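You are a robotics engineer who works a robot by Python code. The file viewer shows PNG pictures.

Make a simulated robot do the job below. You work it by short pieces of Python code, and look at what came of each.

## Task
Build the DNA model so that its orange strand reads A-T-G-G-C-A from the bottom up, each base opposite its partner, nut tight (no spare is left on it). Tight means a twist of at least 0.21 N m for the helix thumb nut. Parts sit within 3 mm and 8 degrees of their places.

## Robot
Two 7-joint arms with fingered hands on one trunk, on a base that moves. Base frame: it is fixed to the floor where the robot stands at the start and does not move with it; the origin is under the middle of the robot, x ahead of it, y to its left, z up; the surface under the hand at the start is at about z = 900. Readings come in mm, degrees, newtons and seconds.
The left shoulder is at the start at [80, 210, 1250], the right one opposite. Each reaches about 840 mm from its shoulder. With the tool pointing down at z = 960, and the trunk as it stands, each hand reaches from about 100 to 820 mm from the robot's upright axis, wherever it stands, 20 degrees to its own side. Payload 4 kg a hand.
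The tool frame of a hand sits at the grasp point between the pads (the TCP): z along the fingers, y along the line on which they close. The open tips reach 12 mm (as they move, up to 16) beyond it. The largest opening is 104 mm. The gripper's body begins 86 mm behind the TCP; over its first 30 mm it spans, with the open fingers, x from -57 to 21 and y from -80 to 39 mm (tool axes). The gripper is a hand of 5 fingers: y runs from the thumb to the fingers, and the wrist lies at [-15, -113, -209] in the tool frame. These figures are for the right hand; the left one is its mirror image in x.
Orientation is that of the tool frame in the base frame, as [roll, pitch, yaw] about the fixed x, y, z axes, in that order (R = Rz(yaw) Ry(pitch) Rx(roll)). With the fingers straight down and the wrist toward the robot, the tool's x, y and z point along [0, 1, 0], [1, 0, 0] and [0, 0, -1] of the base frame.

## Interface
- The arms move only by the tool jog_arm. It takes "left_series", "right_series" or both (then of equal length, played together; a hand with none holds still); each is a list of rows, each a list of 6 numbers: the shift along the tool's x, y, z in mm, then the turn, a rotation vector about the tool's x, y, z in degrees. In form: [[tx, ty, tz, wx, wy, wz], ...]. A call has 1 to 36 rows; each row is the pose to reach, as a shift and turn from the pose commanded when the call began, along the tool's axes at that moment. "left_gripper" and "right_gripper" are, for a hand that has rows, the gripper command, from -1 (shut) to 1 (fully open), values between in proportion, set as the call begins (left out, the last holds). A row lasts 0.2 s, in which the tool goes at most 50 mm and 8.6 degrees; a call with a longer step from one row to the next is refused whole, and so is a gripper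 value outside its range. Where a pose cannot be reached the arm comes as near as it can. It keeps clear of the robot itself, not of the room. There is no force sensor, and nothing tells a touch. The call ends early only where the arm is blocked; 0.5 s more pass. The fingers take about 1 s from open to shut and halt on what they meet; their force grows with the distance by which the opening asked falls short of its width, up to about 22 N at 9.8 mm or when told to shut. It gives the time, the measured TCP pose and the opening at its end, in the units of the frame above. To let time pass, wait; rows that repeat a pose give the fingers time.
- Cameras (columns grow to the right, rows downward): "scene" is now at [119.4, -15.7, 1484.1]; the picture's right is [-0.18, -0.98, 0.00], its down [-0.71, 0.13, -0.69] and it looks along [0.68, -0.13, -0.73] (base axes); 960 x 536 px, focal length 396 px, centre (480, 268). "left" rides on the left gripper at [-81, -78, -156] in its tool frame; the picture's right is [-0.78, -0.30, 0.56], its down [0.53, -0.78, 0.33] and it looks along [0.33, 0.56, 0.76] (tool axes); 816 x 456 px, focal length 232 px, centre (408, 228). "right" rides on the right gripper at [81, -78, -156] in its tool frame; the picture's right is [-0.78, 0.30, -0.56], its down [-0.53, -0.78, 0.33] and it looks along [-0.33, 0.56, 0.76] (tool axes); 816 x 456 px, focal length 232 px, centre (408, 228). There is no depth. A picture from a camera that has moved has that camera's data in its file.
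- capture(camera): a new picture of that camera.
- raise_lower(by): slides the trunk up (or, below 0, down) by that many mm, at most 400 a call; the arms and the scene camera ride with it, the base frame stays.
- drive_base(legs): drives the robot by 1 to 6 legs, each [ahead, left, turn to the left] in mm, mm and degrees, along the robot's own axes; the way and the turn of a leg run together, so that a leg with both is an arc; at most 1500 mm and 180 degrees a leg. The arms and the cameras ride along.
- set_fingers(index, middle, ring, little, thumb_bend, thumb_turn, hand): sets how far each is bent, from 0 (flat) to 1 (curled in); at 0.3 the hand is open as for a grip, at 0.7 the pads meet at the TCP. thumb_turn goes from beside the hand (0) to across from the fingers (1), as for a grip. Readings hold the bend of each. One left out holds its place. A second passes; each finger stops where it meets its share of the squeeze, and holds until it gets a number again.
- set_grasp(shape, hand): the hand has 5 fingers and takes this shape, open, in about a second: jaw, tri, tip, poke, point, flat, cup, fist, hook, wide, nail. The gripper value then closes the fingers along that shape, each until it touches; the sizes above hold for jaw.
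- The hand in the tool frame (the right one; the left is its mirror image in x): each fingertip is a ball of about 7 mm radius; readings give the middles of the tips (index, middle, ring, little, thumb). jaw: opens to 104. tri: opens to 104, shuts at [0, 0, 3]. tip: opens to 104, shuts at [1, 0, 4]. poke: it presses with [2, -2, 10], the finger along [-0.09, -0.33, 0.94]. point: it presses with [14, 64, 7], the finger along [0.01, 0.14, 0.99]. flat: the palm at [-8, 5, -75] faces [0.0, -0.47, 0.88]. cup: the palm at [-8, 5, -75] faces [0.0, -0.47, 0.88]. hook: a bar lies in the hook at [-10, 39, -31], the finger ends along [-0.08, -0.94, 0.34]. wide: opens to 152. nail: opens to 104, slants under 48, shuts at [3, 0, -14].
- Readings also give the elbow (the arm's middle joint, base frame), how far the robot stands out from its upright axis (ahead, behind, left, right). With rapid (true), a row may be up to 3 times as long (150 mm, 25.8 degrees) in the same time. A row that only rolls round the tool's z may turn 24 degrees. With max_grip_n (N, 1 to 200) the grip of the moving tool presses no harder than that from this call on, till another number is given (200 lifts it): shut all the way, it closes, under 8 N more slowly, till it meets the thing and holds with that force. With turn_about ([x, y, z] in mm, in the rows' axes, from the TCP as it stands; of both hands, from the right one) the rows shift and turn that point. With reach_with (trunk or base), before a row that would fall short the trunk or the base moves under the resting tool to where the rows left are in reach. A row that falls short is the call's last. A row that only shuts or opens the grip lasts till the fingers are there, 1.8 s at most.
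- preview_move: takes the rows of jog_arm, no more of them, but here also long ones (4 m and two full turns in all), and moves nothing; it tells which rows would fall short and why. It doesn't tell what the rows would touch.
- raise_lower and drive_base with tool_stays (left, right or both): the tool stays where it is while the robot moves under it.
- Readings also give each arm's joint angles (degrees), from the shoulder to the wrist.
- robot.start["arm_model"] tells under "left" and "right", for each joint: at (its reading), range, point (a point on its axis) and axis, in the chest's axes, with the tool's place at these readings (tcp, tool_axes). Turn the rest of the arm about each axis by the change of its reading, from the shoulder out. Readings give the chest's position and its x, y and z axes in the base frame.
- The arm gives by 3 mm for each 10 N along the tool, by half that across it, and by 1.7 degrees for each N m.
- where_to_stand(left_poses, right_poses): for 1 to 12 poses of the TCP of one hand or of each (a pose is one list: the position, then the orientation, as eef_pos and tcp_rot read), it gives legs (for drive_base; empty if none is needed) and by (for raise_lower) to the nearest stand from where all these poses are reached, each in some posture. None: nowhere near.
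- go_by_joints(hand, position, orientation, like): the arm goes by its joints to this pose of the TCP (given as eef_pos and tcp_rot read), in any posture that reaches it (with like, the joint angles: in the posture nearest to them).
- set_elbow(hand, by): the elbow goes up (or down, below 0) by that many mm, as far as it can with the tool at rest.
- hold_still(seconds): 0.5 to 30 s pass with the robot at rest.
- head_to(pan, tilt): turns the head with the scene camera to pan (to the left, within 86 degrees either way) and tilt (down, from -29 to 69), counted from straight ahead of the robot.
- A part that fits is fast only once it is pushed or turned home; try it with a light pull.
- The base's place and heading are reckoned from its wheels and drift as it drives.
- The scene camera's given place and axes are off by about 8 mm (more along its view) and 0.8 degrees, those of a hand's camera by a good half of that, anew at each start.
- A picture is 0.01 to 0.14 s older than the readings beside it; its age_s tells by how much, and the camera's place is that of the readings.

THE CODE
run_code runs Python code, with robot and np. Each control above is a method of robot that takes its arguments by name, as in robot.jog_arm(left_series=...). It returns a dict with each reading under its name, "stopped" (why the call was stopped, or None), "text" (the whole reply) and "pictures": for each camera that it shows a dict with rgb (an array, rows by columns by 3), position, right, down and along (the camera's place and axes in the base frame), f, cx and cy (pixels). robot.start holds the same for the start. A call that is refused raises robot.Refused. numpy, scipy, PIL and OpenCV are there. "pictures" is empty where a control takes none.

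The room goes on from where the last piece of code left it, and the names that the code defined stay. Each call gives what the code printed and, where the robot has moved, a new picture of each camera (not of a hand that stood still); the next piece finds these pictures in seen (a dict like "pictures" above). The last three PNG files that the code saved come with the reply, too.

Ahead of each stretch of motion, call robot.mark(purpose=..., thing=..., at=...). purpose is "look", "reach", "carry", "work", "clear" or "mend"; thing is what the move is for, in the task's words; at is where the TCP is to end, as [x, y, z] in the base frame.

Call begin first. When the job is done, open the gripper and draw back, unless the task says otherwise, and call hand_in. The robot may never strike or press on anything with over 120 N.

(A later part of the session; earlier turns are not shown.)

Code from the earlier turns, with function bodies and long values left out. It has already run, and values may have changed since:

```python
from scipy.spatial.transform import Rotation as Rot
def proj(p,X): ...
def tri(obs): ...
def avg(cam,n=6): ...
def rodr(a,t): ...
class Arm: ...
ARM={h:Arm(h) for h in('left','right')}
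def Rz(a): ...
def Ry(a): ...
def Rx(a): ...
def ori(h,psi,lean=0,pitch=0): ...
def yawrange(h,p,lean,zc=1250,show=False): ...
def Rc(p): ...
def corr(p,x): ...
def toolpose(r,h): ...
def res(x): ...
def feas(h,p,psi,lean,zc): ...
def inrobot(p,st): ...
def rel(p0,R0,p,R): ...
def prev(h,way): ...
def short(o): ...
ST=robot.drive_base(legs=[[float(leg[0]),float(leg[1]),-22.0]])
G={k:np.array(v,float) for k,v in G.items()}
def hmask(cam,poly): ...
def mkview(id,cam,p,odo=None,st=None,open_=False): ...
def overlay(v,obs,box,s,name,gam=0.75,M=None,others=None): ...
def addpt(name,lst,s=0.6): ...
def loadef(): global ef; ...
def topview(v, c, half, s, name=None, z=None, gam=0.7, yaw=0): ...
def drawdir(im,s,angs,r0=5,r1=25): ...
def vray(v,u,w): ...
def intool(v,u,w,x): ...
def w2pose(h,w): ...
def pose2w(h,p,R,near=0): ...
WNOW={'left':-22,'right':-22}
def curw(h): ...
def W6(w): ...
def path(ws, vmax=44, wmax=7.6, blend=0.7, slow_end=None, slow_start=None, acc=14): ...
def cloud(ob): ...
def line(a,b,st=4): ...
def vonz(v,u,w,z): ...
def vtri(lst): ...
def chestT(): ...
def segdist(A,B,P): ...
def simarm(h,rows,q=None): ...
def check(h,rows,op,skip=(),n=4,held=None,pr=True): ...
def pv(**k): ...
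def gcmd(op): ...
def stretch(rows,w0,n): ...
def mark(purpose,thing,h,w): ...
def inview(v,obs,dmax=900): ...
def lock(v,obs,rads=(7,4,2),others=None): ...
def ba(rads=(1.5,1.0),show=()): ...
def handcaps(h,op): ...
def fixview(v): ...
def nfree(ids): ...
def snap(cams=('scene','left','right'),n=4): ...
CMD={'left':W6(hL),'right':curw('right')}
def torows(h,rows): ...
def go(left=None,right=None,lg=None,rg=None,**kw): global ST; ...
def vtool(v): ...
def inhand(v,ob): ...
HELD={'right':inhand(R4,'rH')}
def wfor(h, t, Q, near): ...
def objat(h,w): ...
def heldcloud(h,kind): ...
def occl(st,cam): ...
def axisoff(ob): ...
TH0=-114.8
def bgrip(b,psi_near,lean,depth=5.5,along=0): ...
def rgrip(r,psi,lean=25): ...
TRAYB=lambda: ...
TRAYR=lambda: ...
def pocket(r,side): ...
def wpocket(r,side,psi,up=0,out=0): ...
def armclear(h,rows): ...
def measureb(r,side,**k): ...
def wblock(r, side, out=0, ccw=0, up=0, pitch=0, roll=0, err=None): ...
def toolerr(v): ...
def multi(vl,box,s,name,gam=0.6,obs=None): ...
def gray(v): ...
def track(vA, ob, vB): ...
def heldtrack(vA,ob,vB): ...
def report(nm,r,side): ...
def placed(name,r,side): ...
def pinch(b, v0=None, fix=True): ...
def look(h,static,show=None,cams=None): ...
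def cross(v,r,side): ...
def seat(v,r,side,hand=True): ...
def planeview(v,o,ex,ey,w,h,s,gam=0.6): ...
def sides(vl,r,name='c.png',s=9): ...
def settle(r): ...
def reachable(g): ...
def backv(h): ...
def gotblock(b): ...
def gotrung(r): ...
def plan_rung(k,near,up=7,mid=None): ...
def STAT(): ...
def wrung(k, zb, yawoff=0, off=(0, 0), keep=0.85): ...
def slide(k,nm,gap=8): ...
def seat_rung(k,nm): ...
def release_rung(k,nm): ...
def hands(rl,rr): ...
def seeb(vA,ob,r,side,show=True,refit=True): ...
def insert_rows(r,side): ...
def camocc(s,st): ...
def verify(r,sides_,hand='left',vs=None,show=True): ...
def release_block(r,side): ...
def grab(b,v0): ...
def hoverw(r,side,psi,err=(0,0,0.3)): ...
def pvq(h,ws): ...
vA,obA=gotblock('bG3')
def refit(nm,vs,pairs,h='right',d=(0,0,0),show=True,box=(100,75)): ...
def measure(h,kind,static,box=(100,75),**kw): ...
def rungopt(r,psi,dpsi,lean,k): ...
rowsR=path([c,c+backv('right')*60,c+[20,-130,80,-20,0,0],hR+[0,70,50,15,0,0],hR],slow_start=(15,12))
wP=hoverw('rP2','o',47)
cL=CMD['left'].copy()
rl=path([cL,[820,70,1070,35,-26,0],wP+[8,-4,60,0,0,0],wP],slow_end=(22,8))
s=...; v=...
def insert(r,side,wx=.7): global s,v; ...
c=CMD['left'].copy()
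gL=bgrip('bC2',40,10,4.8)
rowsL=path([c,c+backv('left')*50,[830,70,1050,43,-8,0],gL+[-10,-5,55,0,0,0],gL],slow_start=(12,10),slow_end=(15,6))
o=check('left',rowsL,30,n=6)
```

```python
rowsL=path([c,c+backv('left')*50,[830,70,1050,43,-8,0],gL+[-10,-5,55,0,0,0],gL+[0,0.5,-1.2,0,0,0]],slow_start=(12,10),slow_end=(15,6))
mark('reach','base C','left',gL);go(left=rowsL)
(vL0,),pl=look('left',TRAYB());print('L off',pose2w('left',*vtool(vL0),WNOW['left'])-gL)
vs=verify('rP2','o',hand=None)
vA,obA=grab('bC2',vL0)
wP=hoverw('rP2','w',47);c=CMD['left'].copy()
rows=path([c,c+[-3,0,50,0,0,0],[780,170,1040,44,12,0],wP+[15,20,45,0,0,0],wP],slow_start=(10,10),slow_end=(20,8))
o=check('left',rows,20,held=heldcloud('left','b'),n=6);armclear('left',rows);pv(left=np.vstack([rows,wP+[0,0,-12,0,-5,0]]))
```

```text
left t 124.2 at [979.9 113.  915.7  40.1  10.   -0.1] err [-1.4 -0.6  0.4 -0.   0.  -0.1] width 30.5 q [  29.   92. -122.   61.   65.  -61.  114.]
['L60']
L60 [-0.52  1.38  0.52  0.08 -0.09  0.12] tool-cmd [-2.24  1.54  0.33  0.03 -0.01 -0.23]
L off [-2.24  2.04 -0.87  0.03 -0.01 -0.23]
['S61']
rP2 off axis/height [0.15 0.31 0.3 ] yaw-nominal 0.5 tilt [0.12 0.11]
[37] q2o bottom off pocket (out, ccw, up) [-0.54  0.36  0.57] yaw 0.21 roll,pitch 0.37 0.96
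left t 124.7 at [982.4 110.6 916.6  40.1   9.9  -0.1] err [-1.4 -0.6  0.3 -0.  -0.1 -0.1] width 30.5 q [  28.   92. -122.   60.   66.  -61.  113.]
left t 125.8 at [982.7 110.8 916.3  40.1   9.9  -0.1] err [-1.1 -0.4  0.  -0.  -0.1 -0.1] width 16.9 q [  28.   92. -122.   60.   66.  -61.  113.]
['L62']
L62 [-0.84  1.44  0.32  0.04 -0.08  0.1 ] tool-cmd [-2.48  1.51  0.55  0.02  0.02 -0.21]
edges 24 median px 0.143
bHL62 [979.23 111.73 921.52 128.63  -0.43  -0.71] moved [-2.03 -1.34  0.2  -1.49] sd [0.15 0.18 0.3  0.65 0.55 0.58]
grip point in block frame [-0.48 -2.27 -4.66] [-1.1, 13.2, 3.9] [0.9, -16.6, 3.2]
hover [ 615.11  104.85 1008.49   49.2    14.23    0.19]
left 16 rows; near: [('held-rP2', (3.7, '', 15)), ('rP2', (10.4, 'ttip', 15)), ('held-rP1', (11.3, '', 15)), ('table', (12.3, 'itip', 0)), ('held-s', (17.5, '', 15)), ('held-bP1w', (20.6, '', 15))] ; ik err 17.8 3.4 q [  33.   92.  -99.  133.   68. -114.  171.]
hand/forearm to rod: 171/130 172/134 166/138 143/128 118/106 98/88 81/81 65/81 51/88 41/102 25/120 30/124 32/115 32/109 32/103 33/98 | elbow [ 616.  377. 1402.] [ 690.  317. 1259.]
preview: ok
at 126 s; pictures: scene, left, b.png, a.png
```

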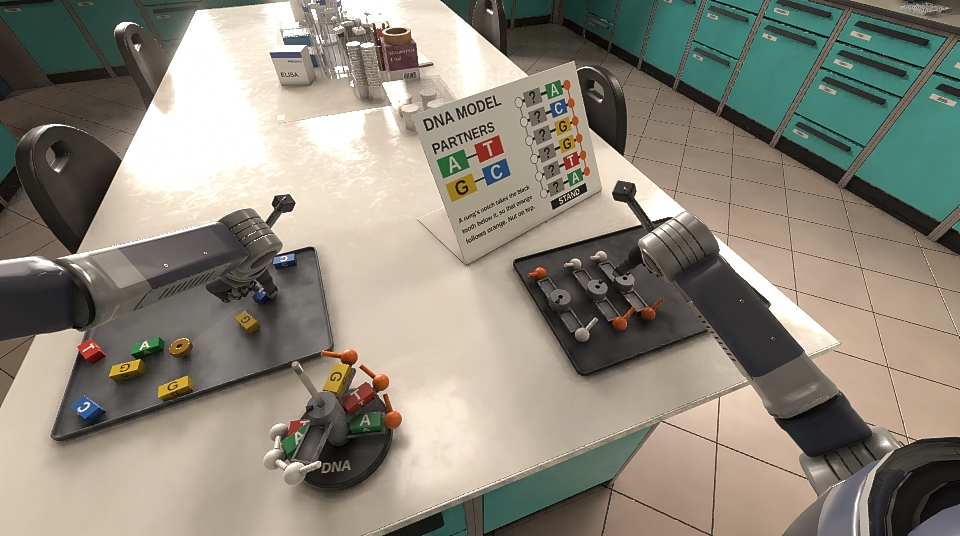

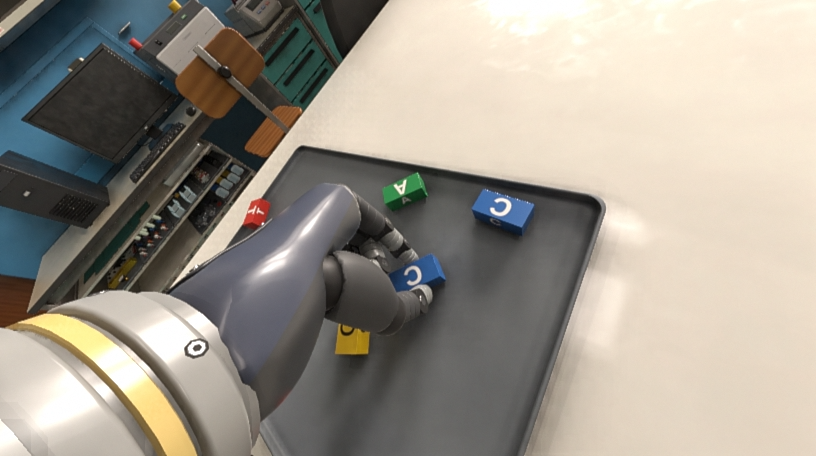

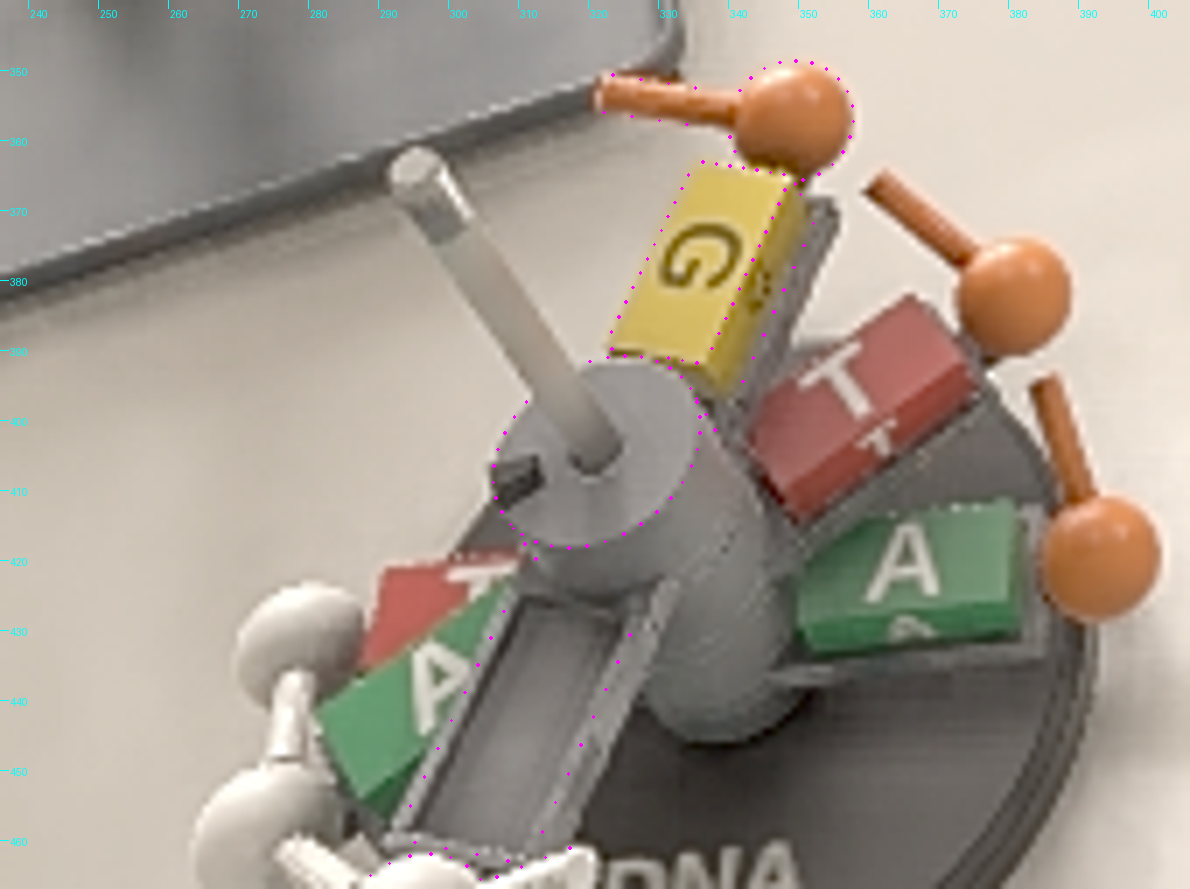

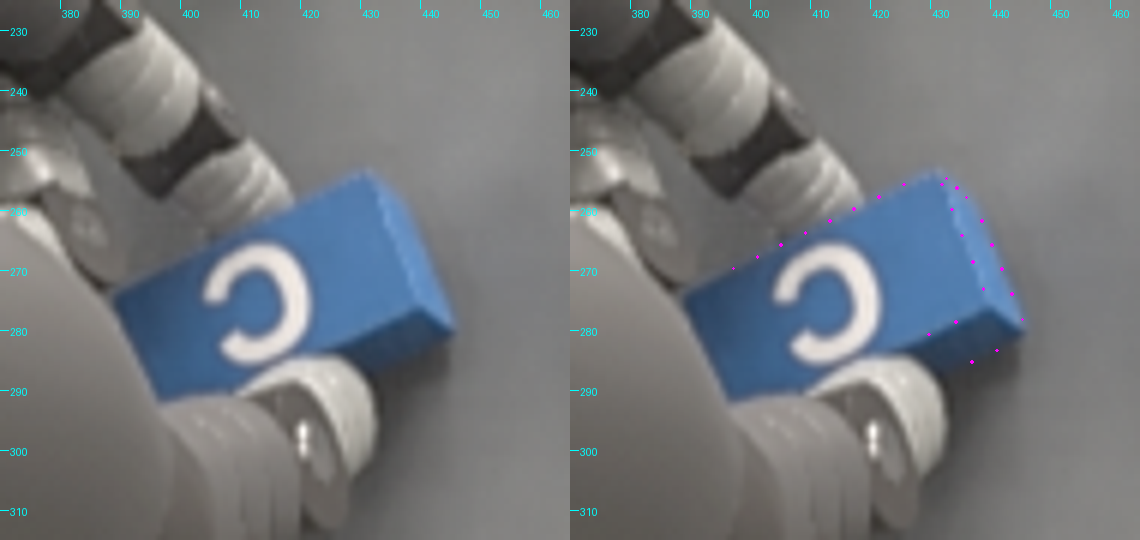

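```python
am=robot.start['arm_model']['left'];print({k:(v if not isinstance(v,list) else '..') for k,v in am.items()} if isinstance(am,dict) else am)
try:print([j['range'] for j in am['joints']])
except Exception as e:print(am)
for s_ in simarm('left',rows):print(s_[0].round(),round(s_[1],1),s_[3].round())
for nm_,ws in dict(a=[[780,170,1040,30,12,0],wP+[15,20,45,-10,0,0]],b=[[800,200,1030,20,10,0],wP+[10,40,45,-15,0,0]],c=[[780,150,1030,44,12,0],wP+[30,30,40,0,0,0]]).items():
    r_=path([c,c+[-3,0,50,0,0,0]]+ws+[wP],slow_start=(10,10),slow_end=(20,8));sm=simarm('left',np.vstack([r_,wP+[0,0,-12,0,-5,0]]))
    print(nm_,max(x[1] for x in sm),sm[-1][0].round());pv(left=np.vstack([r_,wP+[0,0,-12,0,-5,0]]))
```

```text
{'at': '..', 'range': '..', 'point': '..', 'axis': '..', 'slides': '..', 'tcp': '..', 'tool_axes': '..'}
{'at': [70.91, 69.73, -39.79, 87.1, 61.77, -97.74, -5.01], 'range': [[-107.0, 107.0], [-66.0, 124.0], [-147.0, 147.0], [2.0, 147.0], [-164.0, 164.0], [-115.0, 115.0], [-172.0, 172.0]], 'point': [[76.9, 209.6, 70.3], [77.1, 209.6, 0.3], [104.8, 289.4, -30.7], [155.6, 474.7, -117.7], [217.8, 465.4, -42.5], [361.6, 483.1, 101.1], [403.9, 483.1, 45.4]], 'axis': [[-0.0023, -0.0003, 1.0], [0.945, -0.3271, 0.0021], [-0.3076, -0.8866, 0.3454], [0.655, -0.4606, -0.599], [-0.7049, -0.0867, -0.704], [0.0699, -0.9962, 0.0528], [-0.6046, -0.0002, 0.7966]], 'slides': [False, False, False, False, False, False, False], 'tcp': [475.8, 468.1, -107.7], 'tool_axes': [[-0.0003, 1.0, 0.0001], [1.0, 0.0003, 0.0035], [0.0035, 0.0001, -1.0]]}
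[  28.   92. -121.   59.   67.  -61.  111.] 0.1 [ 696.  289. 1265.]
[  29.   94. -121.   60.   67.  -62.  111.] 0.0 [ 695.  292. 1273.]
[  31.   97. -120.   65.   68.  -64.  112.] 0.0 [ 690.  302. 1291.]
[  35.  102. -119.   76.   68.  -67.  117.] 0.0 [ 680.  323. 1315.]
[  40.  106. -118.   87.   68.  -69.  123.] 0.0 [ 666.  343. 1337.]
[  44.  110. -116.   97.   68.  -72.  129.] 0.0 [ 651.  361. 1358.]
[  48.  115. -114.  107.   69.  -74.  134.] 0.0 [ 634.  375. 1376.]
[  50.  118. -111.  116.   71.  -77.  140.] 0.0 [ 621.  381. 1392.]
[  50.  121. -108.  123.   74.  -81.  147.] 0.0 [ 616.  377. 1402.]
[  46.  122. -105.  129.   78.  -86.  157.] 0.1 [ 622.  360. 1407.]
[  38.  122. -103.  133.   83.  -92.  168.] 0.1 [ 637.  330. 1406.]
[  36.  100.  -94.  135.   75. -114.  171.] 5.4 [ 682.  328. 1297.]
[  34.   97.  -95.  134.   73. -114.  171.] 12.8 [ 686.  324. 1283.]
[  34.   95.  -97.  134.   71. -114.  171.] 14.8 [ 688.  321. 1274.]
[  33.   94.  -98.  133.   69. -114.  171.] 16.5 [ 689.  319. 1266.]
[  33.   92.  -99.  133.   68. -114.  171.] 17.8 [ 690.  317. 1259.]
a 17.819976962926386 [  29.   92. -101.  129.   71. -114.  171.]
preview: ok
b 17.8199769629253 [  29.   92. -101.  129.   71. -114.  171.]
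preview: ok
c 17.819976962927893 [  29.   92. -101.  129.   71. -114.  171.]
preview: ok
at 126 s; pictures: scene
```

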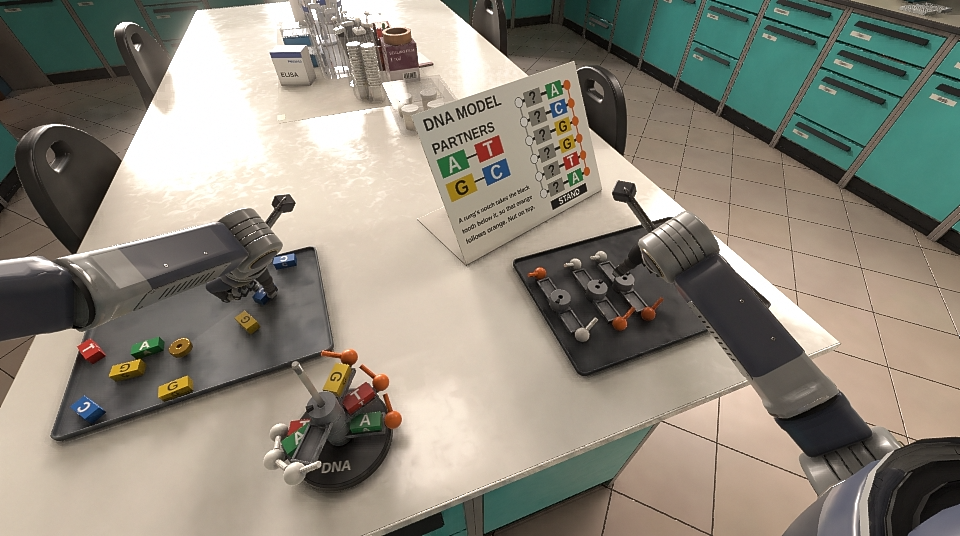

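```python
from scipy.optimize import least_squares
def margin(h,w,dz=0,q0=None,dxy=(0,0)):
    c_,Rch=chestT();c_=c_+[dxy[0],dxy[1],dz];p,R=w2pose(h,W6(w));p=Rch.T@(p-c_);R=Rch.T@R;A=ARM[h];lo,hi=A.rng[:,0],A.rng[:,1]
    from scipy.optimize import minimize
    def con(x):
        pp,RR,_,_=A.fk(x[:7]);return np.r_[(p-pp)/5,Rot.from_matrix(R@RR.T).as_rotvec(degrees=True)]
    q0=np.array(q0,float)
    r=minimize(lambda x:-x[7],np.r_[q0,0],method='SLSQP',constraints=[{'type':'eq','fun':con},{'type':'ineq','fun':lambda x:np.r_[x[:7]-lo-x[7],hi-x[:7]-x[7]]}],options=dict(maxiter=80))
    return round(r.x[7],1),r.x[:7].round(),round(abs(con(r.x)).max(),2)
q0=[33,100,-99,133,68,-100,160]
for dz in(-60,-30,0,30,60,110):
    print(dz,margin('left',wP,dz,q0),margin('left',wP+[0,0,-10,0,-5,0],dz,q0))
```

```text
-60 (np.float64(-6.7), array([  27.,  101.,  -86.,  134.,   85., -122.,  179.]), np.float64(0.0)) (np.float64(-2.8), array([  27.,  103.,  -90.,  130.,   88., -118.,  175.]), np.float64(0.0))
-30 (np.float64(-7.8), array([  26.,   93.,  -92.,  134.,   76., -123.,  180.]), np.float64(0.0)) (np.float64(-4.1), array([  26.,   95.,  -95.,  130.,   79., -119.,  176.]), np.float64(0.0))
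0 (np.float64(-7.8), array([  26.,   86.,  -99.,  133.,   67., -123.,  180.]), np.float64(0.0)) (np.float64(-4.4), array([  26.,   88., -100.,  130.,   71., -119.,  176.]), np.float64(0.0))
30 (np.float64(-7.1), array([  27.,   80., -105.,  132.,   58., -122.,  179.]), np.float64(0.0)) (np.float64(-4.0), array([  26.,   82., -106.,  128.,   62., -119.,  176.]), np.float64(0.0))
60 (np.float64(-5.7), array([  28.,   74., -111.,  130.,   49., -121.,  178.]), np.float64(0.0)) (np.float64(-2.9), array([  27.,   76., -111.,  126.,   54., -118.,  175.]), np.float64(0.0))
110 (np.float64(-2.5), array([  32.,   66., -119.,  124.,   36., -118.,  175.]), np.float64(0.0)) (np.float64(-0.2), array([  30.,   67., -118.,  121.,   42., -115.,  172.]), np.float64(0.0))
at 126 s; pictures: none, as the robot has not moved
```

```python
def family(h,w,q0,dz=0,j=4,vals=range(-20,141,12),pr=True):
    c_,Rch=chestT();c_=c_+[0,0,dz];p,R=w2pose(h,W6(w));p=Rch.T@(p-c_);R=Rch.T@R;A=ARM[h];lo,hi=A.rng[:,0],A.rng[:,1];out=[]
    vals=sorted(vals);i0=int(np.argmin([abs(a-q0[j]) for a in vals]))
    for seq in(vals[i0:],vals[:i0][::-1]):
        q=np.array(q0,float)
        for val in seq:
            def f(x):
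                pp,RR,_,_=A.fk(x);return np.r_[(p-pp)/5,Rot.from_matrix(R@RR.T).as_rotvec(degrees=True),x[j]-val]
            r=least_squares(f,q);q=r.x
            if r.cost<.01:out.append((val,q.copy(),min((q-lo).min(),(hi-q).min()),Rch@A.fk(q)[3][3]+c_))
    out.sort(key=lambda a:a[0])
    if pr:
        for o in out:print(o[1].round(),round(o[2],1),o[3].round())
    return out
_=family('left',wP,q0);print();_=family('left',wP+[0,0,-10,0,-5,0],q0)
```

```text
[  19.   31.  -69.  133.  -20. -150.  103.] -35.1 [550. 252. 984.]
[  23.   36.  -74.  133.   -8. -151.  114.] -36.4 [ 573.  261. 1000.]
[  25.   42.  -77.  133.    4. -152.  126.] -36.6 [ 595.  269. 1017.]
[  26.   47.  -81.  133.   16. -151.  137.] -35.7 [ 615.  275. 1037.]
[  27.   53.  -84.  133.   28. -148.  147.] -33.4 [ 635.  281. 1062.]
[  28.   60.  -88.  133.   40. -144.  158.] -29.4 [ 656.  286. 1094.]
[  28.   69.  -92.  133.   52. -138.  168.] -22.7 [ 677.  288. 1139.]
[  27.   82.  -97.  133.   64. -127.  178.] -11.5 [ 695.  285. 1207.]
[  23.  101. -106.  133.   76. -108.  185.] -13.3 [ 692.  264. 1309.]
[  11.  126. -122.  133.   88.  -82.  189.] -16.9 [ 636.  213. 1428.]
[ -15.  144. -152.  133.  100.  -56.  187.] -19.6 [ 536.  148. 1496.]
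[ -46.  147. -185.  133.  112.  -39.  181.] -38.3 [ 454.  104. 1507.]
[ -64.  144. -205.  133.  124.  -30.  172.] -58.2 [ 402.   79. 1498.]
[ -74.  141. -216.  133.  136.  -24.  162.] -69.3 [ 369.   64. 1486.]

[  18.   30.  -65.  130.  -20. -150.  100.] -35.3 [545. 247. 981.]
[  21.   35.  -71.  130.   -8. -152.  110.] -36.6 [568. 257. 996.]
[  24.   40.  -75.  130.    4. -152.  121.] -36.8 [ 589.  265. 1012.]
[  26.   45.  -79.  130.   16. -151.  132.] -35.9 [ 609.  273. 1031.]
[  27.   51.  -82.  130.   28. -149.  143.] -33.7 [ 629.  279. 1054.]
[  28.   58.  -86.  130.   40. -145.  153.] -29.8 [ 650.  285. 1084.]
[  28.   67.  -90.  130.   52. -138.  163.] -23.4 [ 672.  289. 1127.]
[  27.   79.  -96.  130.   64. -128.  172.] -12.8 [ 692.  287. 1191.]
[  24.   97. -104.  130.   76. -111.  179.] -7.3 [ 696.  270. 1286.]
[  15.  119. -119.  130.   88.  -87.  183.] -10.6 [ 657.  225. 1400.]
[  -6.  138. -143.  130.  100.  -63.  181.] -13.9 [ 573.  163. 1478.]
[ -32.  145. -173.  130.  112.  -46.  175.] -25.8 [ 494.  114. 1501.]
[ -52.  144. -195.  130.  124.  -35.  166.] -47.7 [ 438.   83. 1498.]
[ -65.  141. -208.  130.  136.  -29.  157.] -61.2 [ 401.   64. 1488.]
at 126 s; pictures: none, as the robot has not moved
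```

```python
o=robot.preview_move(left_series=torows('left',rows));print({k:v for k,v in o.items() if k not in('pictures','text') and not k.startswith('right')})
for d in (5,10,15,20):
    print(d,pvq('left',[c+[-3,0,50,0,0,0],[780,170,1040,44,12,0],wP+[15,20,45,0,0,0],wP,wP+[0,0,0,d,0,0]]))
q=np.array(ST['left_joint angles']);c_,Rch=chestT();pp,RR,_,_=ARM['left'].fk(q);print(Rch@pp+c_,ST['left_eef_pos'],Rot.from_matrix(Rch@RR).as_euler('xyz',degrees=True),ST['left_tcp_rot'])
```

```text
{'stopped': None, 'every row is in reach': '', 'left fingertips at the last pose, as now bent (base frame)': [[624.0, 114.0, 1009.0], [597.0, 115.0, 1058.0], [581.0, 125.0, 1062.0], [571.0, 132.0, 1065.0], [603.0, 92.0, 1010.0]]}
5 ok
10 ok
15 ok
20 ok
[978.61 112.47 921.55] [982.4, 112.0, 919.9] [179.82  10.05 130.03] [179.9, 9.9, 130.1]
at 126 s; pictures: scene
```

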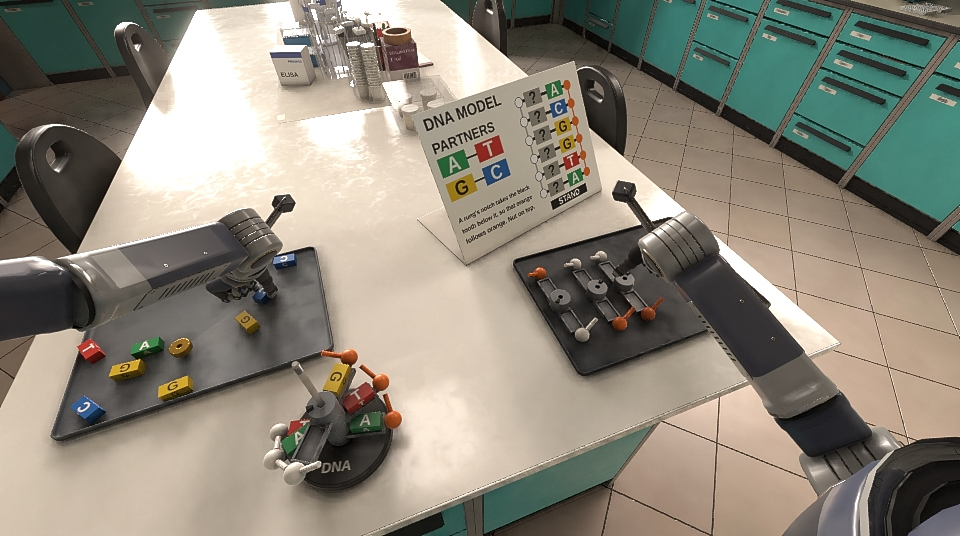

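```python
def allsol(h,w,n=150,dz=0,seed=0):
    c_,Rch=chestT();c_=c_+[0,0,dz];p,R=w2pose(h,W6(w));p=Rch.T@(p-c_);R=Rch.T@R;A=ARM[h];lo,hi=A.rng[:,0],A.rng[:,1];rs=np.random.RandomState(seed);out=[]
    for i in range(n):
        q,e,er,pt=A.ik(p,R,lo+(hi-lo)*rs.rand(7),it=60,marg=0)
        if e<1 and er<.5:out.append((q,min((q-lo).min(),(hi-q).min()),Rch@pt[3]+c_))
    out.sort(key=lambda a:a[0][4]);last=None
    for o in out:
        if last is None or abs(o[0]-last).max()>12:print(o[0].round(),round(o[1],1),o[2].round());last=o[0]
allsol('left',wP);print(ARM['left'].rng)
```

```text
[-100.  114.  113.  133. -131.  -27.   77.] 7.0 [ 240.   19. 1371.]
[  25.   95. -103.  133. -108.  115.    3.] 0.5 [ 697.  273. 1275.]
[  20.  110. -110.  133. -100.   99.    7.] 13.7 [ 679.  249. 1355.]
[  14.  122. -118.  133.  -94.   87.    9.] 2.4 [ 651.  224. 1410.]
[ 71. -66. -90. 133. -92. -72.  55.] 0.0 [ 204.   47. 1122.]
[ 73. -47. -99. 133. -84. -92.  55.] 13.7 [ 247.   86. 1036.]
[-107.   45.   80.  133.  -83.  -93.   56.] 0.0 [ 252.   89. 1031.]
[  76.  -36. -107.  133.  -79. -102.   57.] 12.5 [284. 112. 999.]
[-104.   36.   73.  133.  -79. -102.   57.] 3.3 [283. 111. 999.]
[  78.  -33. -110.  133.  -77. -106.   58.] 9.3 [296. 120. 989.]
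[-102.   32.   70.  133.  -77. -106.   58.] 5.5 [298. 121. 988.]
[  79.  -32. -110.  133.  -77. -106.   58.] 8.5 [299. 122. 987.]
[-101.   31.   68.  133.  -76. -108.   58.] 6.4 [304. 125. 984.]
[  80.  -30. -112.  133.  -76. -108.   58.] 6.6 [307. 127. 982.]
[-100.   30.   67.  133.  -76. -109.   59.] 6.1 [309. 128. 981.]
[  81.  -29. -114.  133.  -75. -110.   59.] 5.4 [312. 130. 979.]
[ -98.   28.   64.  133.  -74. -111.   59.] 3.9 [318. 134. 975.]
[  86.  -25. -121.  133.  -72. -115.   60.] 0.4 [334. 143. 968.]
[ -94.   25.   59.  133.  -72. -115.   60.] 0.4 [334. 143. 968.]
[  87.  -24. -121.  133.  -72. -115.   60.] 0.0 [335. 144. 967.]
[-94. 124. 120. 133.  22.  20. -78.] 0.0 [ 278.   29. 1421.]
[-98. 118. 116. 133.  39.  23. -94.] 5.8 [ 255.   23. 1394.]
[-105.  101.  105.  133.   66.   38. -116.] 2.5 [ 210.   16. 1307.]
[  18.  115. -113.  133.   83.  -94. -172.] 0.0 [ 669.  239. 1378.]
[  71.  -66.  -90.  133.   88.   72. -125.] 0.0 [ 204.   47. 1122.]
[  72.  -47.  -99.  133.   96.   91. -125.] 13.7 [ 245.   84. 1039.]
[-107.   45.   80.  133.   97.   93. -124.] 0.0 [ 252.   89. 1031.]
[  74.  -42. -102.  133.   98.   97. -124.] 13.7 [ 263.   97. 1018.]
[-104.   36.   73.  133.  101.  103. -123.] 3.4 [284. 112. 998.]
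[  80.  -31. -112.  133.  104.  108. -122.] 7.2 [304. 125. 984.]
[ -99.   29.   66.  133.  105.  110. -121.] 5.4 [312. 130. 979.]
[  83.  -28. -116.  133.  106.  111. -121.] 3.5 [320. 135. 974.]
[ -97.   27.   63.  133.  106.  112. -120.] 3.0 [322. 136. 973.]
[  84.  -26. -118.  133.  106.  113. -120.] 2.2 [326. 138. 971.]
[ -94.   25.   60.  133.  107.  114. -120.] 0.9 [332. 142. 969.]
[  87.  -24. -121.  133.  108.  115. -120.] 0.1 [335. 144. 967.]
[[-107.  107.]
 [ -66.  124.]
 [-147.  147.]
 [   2.  147.]
 [-164.  164.]
 [-115.  115.]
 [-172.  172.]]
at 126 s; pictures: none, as the robot has not moved
```

```python
def pvt(h,rows):
    rows=np.array(rows)
    if len(rows)>36:rows=rows[np.linspace(0,len(rows)-1,36).round().astype(int)]
    o=robot.preview_move(**{h+'_series':torows(h,rows)});return {k:v for k,v in o.items() if k not in('pictures','text','stopped') and 'fingertips' not in k},len(rows)
for d in (30,45,70,100):
    print(d,pvt('left',np.vstack([rows,path([wP,wP+[0,0,0,d,0,0]])])))
print('far',pvt('left',path([c,c+[0,0,60,0,0,0],c+[0,0,60,70,0,0],c+[0,0,60,110,0,0]])))
for x in simarm('left',path([c,c+[0,0,60,0,0,0],c+[0,0,60,70,0,0],c+[0,0,60,110,0,0]])):print(x[0].round(),round(x[1],1),round(x[2],1))
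```

```text
30 ({'every row is in reach': ''}, 23)
45 ({'every row is in reach': ''}, 25)
70 ({'every row is in reach': ''}, 29)
100 ({'every row is in reach': ''}, 33)
far ({'left hand would fall short': 'row 11, 12, 13, 14, 15, 16, 17, 18, 19 (row 11: joint 4 at its end (1 is at the shoulder); short by 1.0 mm and 6.0 degrees; no clear posture reaches the last pose from here; it does with the base 200.0 mm ahead and 0.0 to the left; with reach_with the robot looks for a place from which the rows are in reach)'}, 19)
[  28.   92. -121.   58.   67.  -61.  111.] 0.0 0.0
[  29.   94. -120.   60.   68.  -63.  110.] 0.0 0.0
[  28.   97. -119.   59.   71.  -68.  111.] 0.0 0.0
[  25.   97. -119.   56.   72.  -73.  115.] 0.0 0.0
[  22.   96. -118.   51.   74.  -77.  119.] 0.0 0.0
[  19.   94. -118.   45.   75.  -82.  122.] 0.0 0.0
[  15.   93. -118.   39.   77.  -86.  125.] 0.0 0.0
[  11.   91. -118.   31.   78.  -90.  127.] 0.0 0.0
[   7.   89. -117.   20.   80.  -93.  128.] 0.1 0.0
[  -1.   85. -117.    3.   81.  -96.  125.] 0.4 0.1
[  -1.   85. -116.    3.   81.  -99.  131.] 9.9 1.5
[  -0.   85. -115.    3.   82. -101.  136.] 19.2 2.9
[   0.   85. -113.    3.   82. -104.  142.] 28.2 4.3
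[   1.   86. -111.    3.   83. -106.  148.] 36.8 5.5
[   1.   86. -108.    3.   83. -108.  154.] 44.9 6.7
[   2.   86. -105.    3.   84. -109.  161.] 52.4 7.8
[   3.   86. -103.    3.   84. -111.  166.] 57.9 8.6
[   4.   86. -100.    3.   83. -111.  169.] 61.2 9.1
[   4.   86.  -99.    3.   82. -112.  170.] 62.4 9.3
at 126 s; pictures: scene
```

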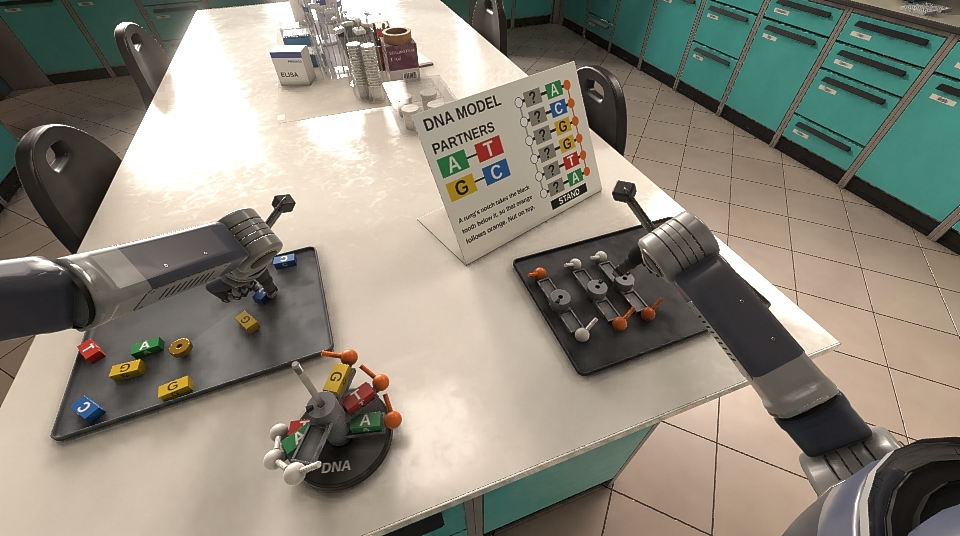

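```python
for d in (130,160,200,260):
    print(d,pvt('left',np.vstack([rows,np.linspace(wP,wP+[0,0,0,d,0,0],19)[1:]])))
for i in range(9,16):
    r_=np.vstack([rows[:i+1],rows[i]+[0,0,0,8,0,0],rows[i]+[0,0,0,16,0,0],rows[i]+[0,0,0,24,0,0]]);print(i,pvt('left',r_))
print(ST['text'])
```

```text
130 ({'every row is in reach': ''}, 34)
160 ({'left hand would fall short': 'row 32, 33, 34 (row 32: joint 6, 7 at its end (1 is at the shoulder); short by 1.0 mm and 3.0 degrees; another posture of the arm reaches the last pose; with reach_with the robot looks for a place from which the rows are in reach)'}, 34)
200 ({'left hand would fall short': 'row 29, 30, 31, 32, 33, 34 (row 29: joint 6, 7 at its end (1 is at the shoulder); short by 2.0 mm and 5.0 degrees; another posture of the arm reaches the last pose; with reach_with the robot looks for a place from which the rows are in reach)'}, 34)
260 ({'left hand would fall short': 'row 26, 27, 28, 29, 30, 31, 32, 33, 34 (row 26: joint 6, 7 at its end (1 is at the shoulder); short by 2.0 mm and 6.0 degrees; another posture of the arm reaches the last pose; with reach_with the robot looks for a place from which the rows are in reach)'}, 34)
9 ({'every row is in reach': ''}, 13)
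10 ({'every row is in reach': ''}, 14)
11 ({'every row is in reach': ''}, 15)
12 ({'every row is in reach': ''}, 16)
13 ({'every row is in reach': ''}, 17)
14 ({'every row is in reach': ''}, 18)
15 ({'every row is in reach': ''}, 19)
t: 125.8
left_eef_pos: [982.4, 112.0, 919.9]
left_tcp_rot: [179.9, 9.9, 130.1]
left_width: 16.9
left_shape: tip
left_bend: [0.66, 0.94, 0.96, 0.97, 0.62, 1.0]
left_fingertips: [[-1.1, 13.2, 3.9], [7.4, -3.5, -49.0], [24.8, -6.7, -56.5], [35.8, -8.2, -63.8], [0.9, -16.6, 3.2]]
left_joint angles: [28.3, 91.6, -122.0, 59.6, 65.6, -60.8, 112.8]
left_elbow: [698.5, 290.2, 1262.7]
right_eef_pos: [630.1, -468.5, 970.9]
right_tcp_rot: [-179.8, -25.2, 3.8]
right_width: 49.5
right_shape: tip
right_bend: [0.51, 0.93, 0.95, 0.96, 0.5, 1.0]
right_fingertips: [[0.0, 31.7, 4.3], [-8.7, -3.6, -47.2], [-24.6, -6.4, -56.2], [-35.6, -8.5, -62.0], [0.1, -32.9, 3.5]]
right_joint angles: [64.0, 48.8, -71.6, 98.9, 14.4, -82.5, 89.5]
right_elbow: [238.9, -370.5, 1041.8]
left joints allow a turn about the tool's z of: [60.0, -50.0]
trunk travel left (down, up): [-620.0, 220.0]
robot x, y, heading: [250.3, 73.2, -21.8]
stands out: [693.0, 270.0, 441.0, 492.0]
chest position: [249.8, 74.5, 1244.4]
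chest axes: [[0.9272, -0.3746, -0.003], [0.3746, 0.9272, 0.0002], [0.0027, -0.0013, 1.0]]
head pan, tilt: [-10.6, 46.4]
at 126 s; pictures: scene
```

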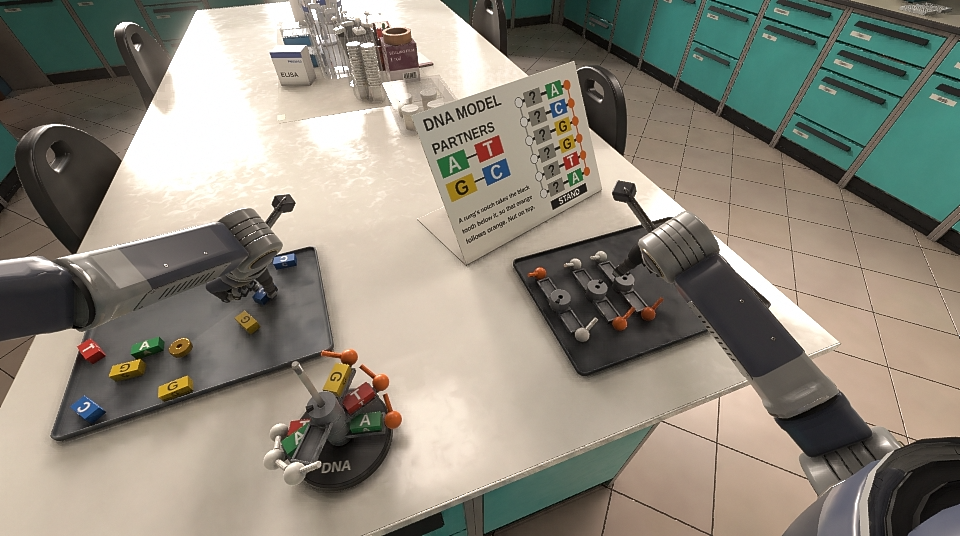

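```python
for q_ in ([20,110,-110,133,-100,99,7],[80,-30,-112,133,-76,-108,58],[80,-31,-112,133,104,108,-122],[-100,30,67,133,-76,-109,59]):
    rr_=np.linspace(wP,wP+[0,0,0,180,0,0],19);sm=simarm('left',rr_,np.array(q_,float));print(q_)
    for w_,x in list(zip(rr_,sm))[::2]:print('  ',round(w_[3]-wP[3]),x[0].round(),round(x[1],1),x[3].round())
```

```text
[20, 110, -110, 133, -100, 99, 7]
   0 [  20.  110. -110.  133. -100.   99.    7.] 0.0 [ 680.  249. 1354.]
   20 [  17.  107. -109.  124.  -88.  104.   19.] 0.0 [ 685.  234. 1339.]
   40 [  16.  105. -108.  115.  -78.  106.   30.] 0.0 [ 688.  231. 1329.]
   60 [  18.  104. -108.  107.  -70.  106.   41.] 0.0 [ 691.  237. 1321.]
   80 [  21.  102. -108.  100.  -62.  105.   51.] 0.0 [ 692.  252. 1314.]
   100 [  25.  101. -108.   95.  -55.  102.   62.] 0.0 [ 691.  273. 1310.]
   120 [  30.  101. -108.   93.  -49.   97.   72.] 0.0 [ 687.  301. 1308.]
   140 [  37.  101. -108.   93.  -44.   91.   83.] 0.0 [ 678.  335. 1308.]
   160 [  45.  102. -108.   95.  -41.   82.   93.] 0.0 [ 662.  372. 1310.]
   180 [  54.  103. -108.  100.  -38.   71.  104.] 0.0 [ 638.  408. 1317.]
[80, -30, -112, 133, -76, -108, 58]
   0 [  80.  -31. -112.  133.  -76. -108.   58.] 0.0 [306. 126. 982.]
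   20 [  86.  -38. -115.  124.  -88. -111.   73.] 0.0 [ 304.   87. 1004.]
   40 [  92.  -47. -114.  115.  -97. -114.   88.] 0.0 [ 309.   45. 1035.]
   60 [  97.  -59. -108.  107. -106. -114.  105.] 0.0 [ 317.   -0. 1084.]
   80 [ 103.  -65. -101.  102. -107. -114.  121.] 15.3 [ 338.  -24. 1114.]
   100 [ 106.  -65.  -96.  103. -102. -114.  138.] 44.9 [ 352.  -27. 1116.]
   120 [ 106.  -65.  -90.  105.  -94. -114.  156.] 70.0 [ 351.  -28. 1117.]
   140 [ 106.  -65.  -86.  110.  -84. -114.  171.] 90.7 [ 351.  -29. 1119.]
   160 [ 106.  -65.  -80.  122.  -75. -114.  171.] 117.8 [ 352.  -30. 1121.]
   180 [ 106.  -65.  -68.  134.  -61. -114.  171.] 151.5 [ 353.  -31. 1124.]
[80, -31, -112, 133, 104, 108, -122]
   0 [  80.  -31. -112.  133.  104.  108. -122.] 0.0 [305. 126. 983.]
   20 [  86.  -39. -115.  124.   92.  111. -107.] 0.0 [ 303.   87. 1005.]
   40 [  92.  -47. -114.  115.   83.  114.  -92.] 0.0 [ 309.   45. 1034.]
   60 [  97.  -59. -108.  107.   75.  114.  -75.] 0.0 [ 317.   -0. 1084.]
   80 [ 103.  -65. -101.  102.   73.  114.  -59.] 15.2 [ 338.  -24. 1114.]
   100 [106. -65. -96. 103.  78. 114. -42.] 44.8 [ 352.  -27. 1116.]
   120 [106. -65. -90. 105.  86. 114. -24.] 70.0 [ 351.  -28. 1117.]
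   140 [106. -65. -87. 108.  97. 114.  -5.] 90.1 [ 351.  -29. 1119.]
   160 [106. -65. -84. 111. 109. 114.  15.] 102.3 [ 351.  -29. 1119.]
   180 [106. -65. -83. 116. 122. 114.  36.] 104.8 [ 351.  -29. 1120.]
[-100, 30, 67, 133, -76, -109, 59]
   0 [-100.   30.   67.  133.  -76. -109.   59.] 0.0 [309. 128. 981.]
   20 [ -94.   38.   64.  124.  -88. -112.   73.] 0.0 [ 306.   88. 1002.]
   40 [ -88.   47.   66.  115.  -97. -114.   88.] 0.0 [ 309.   45. 1034.]
   60 [ -83.   59.   72.  107. -105. -114.  105.] 0.0 [ 317.   -0. 1084.]
   80 [ -76.   70.   80.  100. -111. -114.  123.] 0.0 [ 342.  -36. 1140.]
   100 [ -68.   81.   88.   95. -115. -114.  141.] 0.0 [ 380.  -56. 1195.]
   120 [ -60.   89.   96.   93. -115. -114.  158.] 0.0 [ 424.  -60. 1239.]
   140 [ -52.   93.  100.   94. -111. -114.  171.] 6.4 [ 462.  -53. 1266.]
   160 [ -45.   95.  101.  103. -106. -114.  171.] 36.3 [ 499.  -42. 1273.]
   180 [ -36.   96.  103.  113. -101. -114.  171.] 62.5 [ 539.  -24. 1282.]
at 126 s; pictures: none, as the robot has not moved
```

```python
def fam2(h,w,dz=0):
    # elbow-up solutions: scan by q2; best margin for plain and flipped wrist
    c_,Rch=chestT();c_=c_+[0,0,dz];p,R=w2pose(h,W6(w));p=Rch.T@(p-c_);R=Rch.T@R;A=ARM[h];lo,hi=A.rng[:,0],A.rng[:,1]
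    q=np.array([35,95,-110,100,60,-80,np.clip(100+W6(w)[3],0,200)],float);best={0:(-99,None,None),1:(-99,None,None)}
    for seq in(range(95,125,5),range(90,45,-6)):
        q1=q.copy()
        for val in seq:
            def f(x):
                pp,RR,_,_=A.fk(x);return np.r_[(p-pp)/5,Rot.from_matrix(R@RR.T).as_rotvec(degrees=True),x[1]-val]
            r=least_squares(f,q1,max_nfev=40);q1=r.x
            if val==95:q=q1.copy()
            if r.cost>.05:continue
            qq=q1.copy()
            if qq[5]>0:qq[4]+=180;qq[5]*=-1;qq[6]+=180
            for fl in(0,1):
                x=qq.copy()
                if fl:x[4]-=180;x[5]*=-1;x[6]-=180
                x=(x+180)%360-180;m=min((x-lo).min(),(hi-x).min())
                if m>best[fl][0]:best[fl]=(m,x,Rch@A.fk(q1)[3][3]+c_)
    return best
def wplace(k,side,psi,lean):
    ph=TH0+36*k+(0 if side=='o' else 180);return np.r_[G['s'][:2]+41*np.array([np.cos(np.radians(ph)),np.sin(np.radians(ph))]),G['s'][2]+27*(k+1)-6-4.8+5,psi,lean,0]
T_={'k2w':wplace(2,'w',48,13),'k3oP':wplace(3,'o',-97,13),'k3oN':wplace(3,'o',83,-27),'k3wP':wplace(3,'w',83,13),'k3wN':wplace(3,'w',-97,-25),'k4o':wplace(4,'o',-61,13),'k4w':wplace(4,'w',-61,-22),'k5o':wplace(5,'o',-25,8),'k5w':wplace(5,'w',-25,-8)}
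for b,ps,ln in(('bG4',-70,10),('bG4',110,-24),('bC3',-15,10),('bC1',-61,10),('bC1',119,10),('bG2',-4,-20),('bA4',32,5),('bA2',-6,5),('bT1',-69,-10)):T_[b+str(ps)]=bgrip(b,ps,ln,4.8)
for n_,w_ in T_.items():
    for dz in(0,110):
        b=fam2('left',w_,dz);print(n_,dz,' | '.join(f"{b[i][0]:.0f} {None if b[i][1] is None else b[i][1].round()}" for i in(0,1)),None if b[0][2] is None else b[0][2].round())
```

```text
k2w 0 -1 [  14.  120. -118.  133.   85.  -88. -173.] | 14 [  19.  110. -111.  133. -100.   98.    6.] [ 655.  222. 1403.]
k2w 110 9 [   9.   95. -136.  123.   62.  -89. -163.] | 15 [  13.   90. -132.  123. -122.   95.   14.] [ 692.  185. 1395.]
k3oP 0 40 [ 60.  84. -87.  97. 117. -72. -38.] | 33 [ 60.  90. -92.  97. -56.  67. 139.] [ 622.  440. 1212.]
k3oP 110 47 [ 60.  72. -98.  92. 107. -65. -47.] | 41 [  59.   78. -103.   92.  -66.   59.  131.] [ 612.  433. 1265.]
k3oN 0 9 [   8.  115. -134.   73.  132. -106.  139.] | 9 [   8.  115. -134.   73.  -48.  106.  -41.] [ 661.  188. 1384.]
k3oN 110 12 [  10.   95. -127.   68.  116. -103.  145.] | 12 [  10.   95. -127.   68.  -64.  103.  -35.] [ 694.  192. 1393.]
k3wP 0 9 [  10.  115. -110.  114.  109. -102. -155.] | 9 [  10.  115. -110.  114.  -71.  102.   25.] [ 667.  201. 1377.]
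k3wP 110 20 [   3.  100. -127.  109.   96.  -91. -150.] | 20 [   3.  100. -127.  109.  -84.   91.   30.] [ 682.  157. 1418.]
k3wN 0 3 [  72.  120. -108.  144.   52.  -19.   19.] | 3 [  72.  120. -108.  144. -128.   19. -161.] [ 549.  450. 1400.]
k3wN 110 12 [  67.   90. -134.  135.    9.  -30.   29.] | 12 [  91.   60. -124.  135. -141.   47.  152.] [ 603.  461. 1369.]
k4o 0 31 [ 76.  84. -82. 116.  99. -62.   3.] | 7 [  75.  115. -102.  116.  -49.   34.  165.] [ 558.  494. 1211.]
k4o 110 34 [  73.   90. -112.  113.   97.  -33.   -4.] | 14 [  62.  110. -130.  113.  -39.   12.  147.] [ 572.  486. 1362.]
k4w 0 4 [ 44. 115. -92. 143.  59. -71.  66.] | 4 [  44.  115.  -92.  143. -121.   71. -114.] [ 645.  359. 1372.]
k4w 110 9 [  19.  110. -137.  138.   22.  -67.  100.] | 6 [  19.  110. -137.  138. -158.   67.  -80.] [ 677.  240. 1471.]
k5o 0 11 [ 81. 110. -81. 136.  81. -55.  66.] | 11 [  81.  110.  -81.  136.  -99.   55. -114.] [ 528.  493. 1344.]
k5o 110 12 [  66.  110. -121.  135.   34.  -40.  100.] | 12 [  66.  110. -121.  135. -146.   40.  -80.] [ 587.  446. 1467.]
k5w 0 16 [ 35. 105. -80. 131.  71. -96.  90.] | 16 [  35.  105.  -80.  131. -109.   96.  -90.] [ 678.  327. 1319.]
k5w 110 16 [  26.  105. -115.  131.   49.  -79.  110.] | 16 [  26.  105. -115.  131. -131.   79.  -70.] [ 685.  279. 1440.]
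bG4-70 0 38 [ 46.  72. -77.  40. 106. -72. -60.] | 38 [ 46.  72. -77.  40. -74.  72. 120.] [ 652.  372. 1148.]
bG4-70 110 17 [ 18.  60.  46.  19.  -2. -79. -86.] | 17 [ 16.  66.  87.  19. 140.  77.  87.] [ 651.  210. 1193.]
bG4110 0 -99 None | -99 None None
bG4110 110 -99 None | -99 None None
bC3-15 0 25 [ 19.  66. -31.  27.  37. -53.   2.] | 2 [  26.   78.  -92.   27.  -90.   40. -170.] [ 667.  235. 1107.]
bC3-15 110 -99 None | -99 None None
bC1-61 0 33 [ 70.  78. -93.  35. 125. -78. -77.] | 33 [ 70.  78. -93.  35. -55.  78. 103.] [ 583.  470. 1183.]
bC1-61 110 -9 [  54.   72. -156.   11. -167.  -75.  -99.] | -9 [  54.   72. -156.   11.   13.   75.   81.] [ 642.  401. 1279.]
bC1119 0 19 [  49.   90. -120.   56.   80.  -92.  153.] | 23 [  49.   90. -120.   56. -100.   92.  -27.] [ 658.  393. 1255.]
bC1119 110 23 [ 47.  66. -97.  41.  49. -92. 148.] | 28 [  46.   72. -113.   41. -115.   87.  -28.] [ 640.  375. 1235.]
bG2-4 0 37 [  70.   78. -106.   99.   32.  -70.   57.] | 25 [  62.   95. -122.   99. -139.   59. -106.] [ 583.  471. 1188.]
bG2-4 110 37 [  70.   60. -110.   87.   15.  -63.   57.] | 11 [  54.   84. -136.   87. -151.   52.  -91.] [ 561.  449. 1211.]
bA432 0 28 [  0.  66.  38.  30. -55. -58.  43.] | 28 [   0.   66.   38.   30.  125.   58. -137.] [ 644.  130. 1108.]
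bA432 110 -7 [  12.   66.  136.   -5. -171.  -44.   66.] | -7 [  12.   66.  136.   -5.    9.   44. -114.] [ 673.  176. 1246.]
bA2-6 0 47 [ 56.  48. -39.  66.  36. -68.  -3.] | 13 [  66.   90. -117.   66.  -87.   29. -159.] [ 568.  371. 1032.]
bA2-6 110 45 [ 62.  48. -61.  53.  47. -47.  -2.] | 7 [  63.   72. -112.   53.  -96.   24. -165.] [ 555.  392. 1147.]
bT1-69 0 -99 None | -99 None None
bT1-69 110 -99 None | -99 None None
at 126 s; pictures: none, as the robot has not moved
```

```python
q0=[28,80,-110,125,55,-115,172]
for dz in(110,140,170,200):
    print(dz,margin('left',wP,dz,q0),margin('left',wP+[0,0,-10,0,-5,0],dz,q0))
for pit in(-15,-8,8,15):
    print('pitch',pit,margin('left',wP+[0,0,0,0,0,pit],0,q0),margin('left',wP+[0,0,0,0,0,pit],110,q0))
for dxy in((-46,19),(-93,37),(-19,-46),(-37,-93),(19,46)):
    print('base',dxy,margin('left',wP,0,q0,dxy),margin('left',wP,110,q0,dxy))
for b,ps,ln in(('bT1',-69,-24),('bT1',111,-10),('bT1',111,10),('bC1',119,-24),('bG1',-14,-22),('bG2',-4,10)):
    for dz in(0,110,170):
        bb=fam2('left',bgrip(b,ps,ln,4.8),dz);print(b,ps,ln,dz,' | '.join(f"{bb[i][0]:.0f} {None if bb[i][1] is None else bb[i][1].round()}" for i in(0,1)))
```

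```text
110 (np.float64(-2.5), array([  32.,   66., -119.,  124.,   36., -118.,  175.]), np.float64(0.0)) (np.float64(-0.2), array([  30.,   67., -118.,  121.,   42., -115.,  172.]), np.float64(0.0))
140 (np.float64(-0.2), array([  34.,   60., -123.,  120.,   28., -115.,  172.]), np.float64(0.0)) (np.float64(1.9), array([  32.,   62., -121.,  117.,   35., -113.,  170.]), np.float64(0.0))
170 (np.float64(2.6), array([  37.,   55., -126.,  116.,   22., -112.,  169.]), np.float64(0.0)) (np.float64(4.3), array([  34.,   57., -124.,  113.,   29., -111.,  168.]), np.float64(0.0))
200 (np.float64(5.6), array([  40.,   50., -129.,  111.,   15., -109.,  166.]), np.float64(0.0)) (np.float64(7.0), array([  37.,   52., -127.,  108.,   22., -108.,  165.]), np.float64(0.0))
pitch -15 (np.float64(-18.2), array([  11.,   85., -107.,  127.,   70., -133.,  190.]), np.float64(0.0)) (np.float64(-12.9), array([  15.,   66., -122.,  116.,   43., -128.,  185.]), np.float64(0.0))
pitch -8 (np.float64(-13.7), array([  18.,   86., -103.,  130.,   68., -129.,  186.]), np.float64(0.0)) (np.float64(-8.6), array([  22.,   66., -121.,  120.,   39., -124.,  181.]), np.float64(0.0))
pitch 8 (np.float64(-1.0), array([  36.,   86.,  -95.,  135.,   67., -116.,  173.]), np.float64(0.0)) (np.float64(4.5), array([  42.,   65., -118.,  128.,   34., -110.,  167.]), np.float64(0.0))
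pitch 15 (np.float64(5.5), array([  44.,   86.,  -92.,  137.,   67., -110.,  167.]), np.float64(0.0)) (np.float64(11.5), array([  51.,   64., -116.,  129.,   34., -104.,  161.]), np.float64(0.0))
base (-46, 19) (np.float64(1.9), array([  29.,   93., -101.,  125.,   66., -113.,  170.]), np.float64(0.0)) (np.float64(4.3), array([  31.,   71., -115.,  117.,   39., -111.,  168.]), np.float64(0.0))
base (-93, 37) (np.float64(10.1), array([  29.,   98., -103.,  116.,   66., -105.,  162.]), np.float64(0.0)) (np.float64(10.9), array([  30.,   75., -113.,  109.,   42., -104.,  161.]), np.float64(0.0))
base (-19, -46) (np.float64(0.2), array([  41.,   92., -102.,  139.,   62., -115.,  172.]), np.float64(0.0)) (np.float64(3.8), array([  46.,   69., -126.,  129.,   29., -111.,  168.]), np.float64(0.0))
base (-37, -93) (np.float64(4.7), array([  59.,   95., -105.,  142.,   55., -106.,  159.]), np.float64(0.0)) (np.float64(12.4), array([  61.,   74., -130.,  132.,   23., -103.,  160.]), np.float64(0.0))
base (19, 46) (np.float64(-12.9), array([  14.,   82.,  -95.,  126.,   70., -128.,  185.]), np.float64(0.0)) (np.float64(-6.7), array([  19.,   63., -112.,  118.,   41., -122.,  179.]), np.float64(0.0))
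bT1 -69 -24 0 32 [  44.   60.    9.   34.   33.  -78. -108.] | 31 [ 31.  84. 116.  34. 117.  71.  45.]
bT1 -69 -24 110 -24 [  57.   60.  123.  -22.  -87.  -56. -113.] | -24 [ 57.  60. 123. -22.  93.  56.  67.]
bT1 -69 -24 170 -99 None | -99 None
bT1 111 -10 0 -99 None | -99 None
bT1 111 -10 110 -99 None | -99 None
bT1 111 -10 170 -99 None | -99 None
bT1 111 10 0 -99 None | -99 None
bT1 111 10 110 -99 None | -99 None
bT1 111 10 170 -99 None | -99 None
bC1 119 -24 0 -99 None | -99 None
bC1 119 -24 110 -99 None | -99 None
bC1 119 -24 170 -99 None | -99 None
bG1 -14 -22 0 39 [ 68.  48. -64.  82.  21. -67.   0.] | 31 [  68.   90. -116.   82. -133.   43. -137.]
bG1 -14 -22 110 38 [  69.   66. -108.   69.   28.  -41.   37.] | 17 [  62.   78. -126.   69. -147.   34. -124.]
bG1 -14 -22 170 57 [ -7.  48.  90.  59. -22. -34. -78.] | 10 [ -1.  66. 121.  59. 154.  26.  67.]
bG2 -4 10 0 26 [  79.   95. -121.   95.   63.  -25.   59.] | 26 [  79.   95. -121.   95. -117.   25. -121.]
bG2 -4 10 110 27 [  80.   72. -120.   83.   47.  -25.   55.] | 27 [  80.   72. -120.   83. -133.   25. -125.]
bG2 -4 10 170 44 [-12.  48. 103.  73. -10. -61. -70.] | 14 [  3.  72. 133.  73. 150.  51.  79.]
at 126 s; pictures: none, as the robot has not moved
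```

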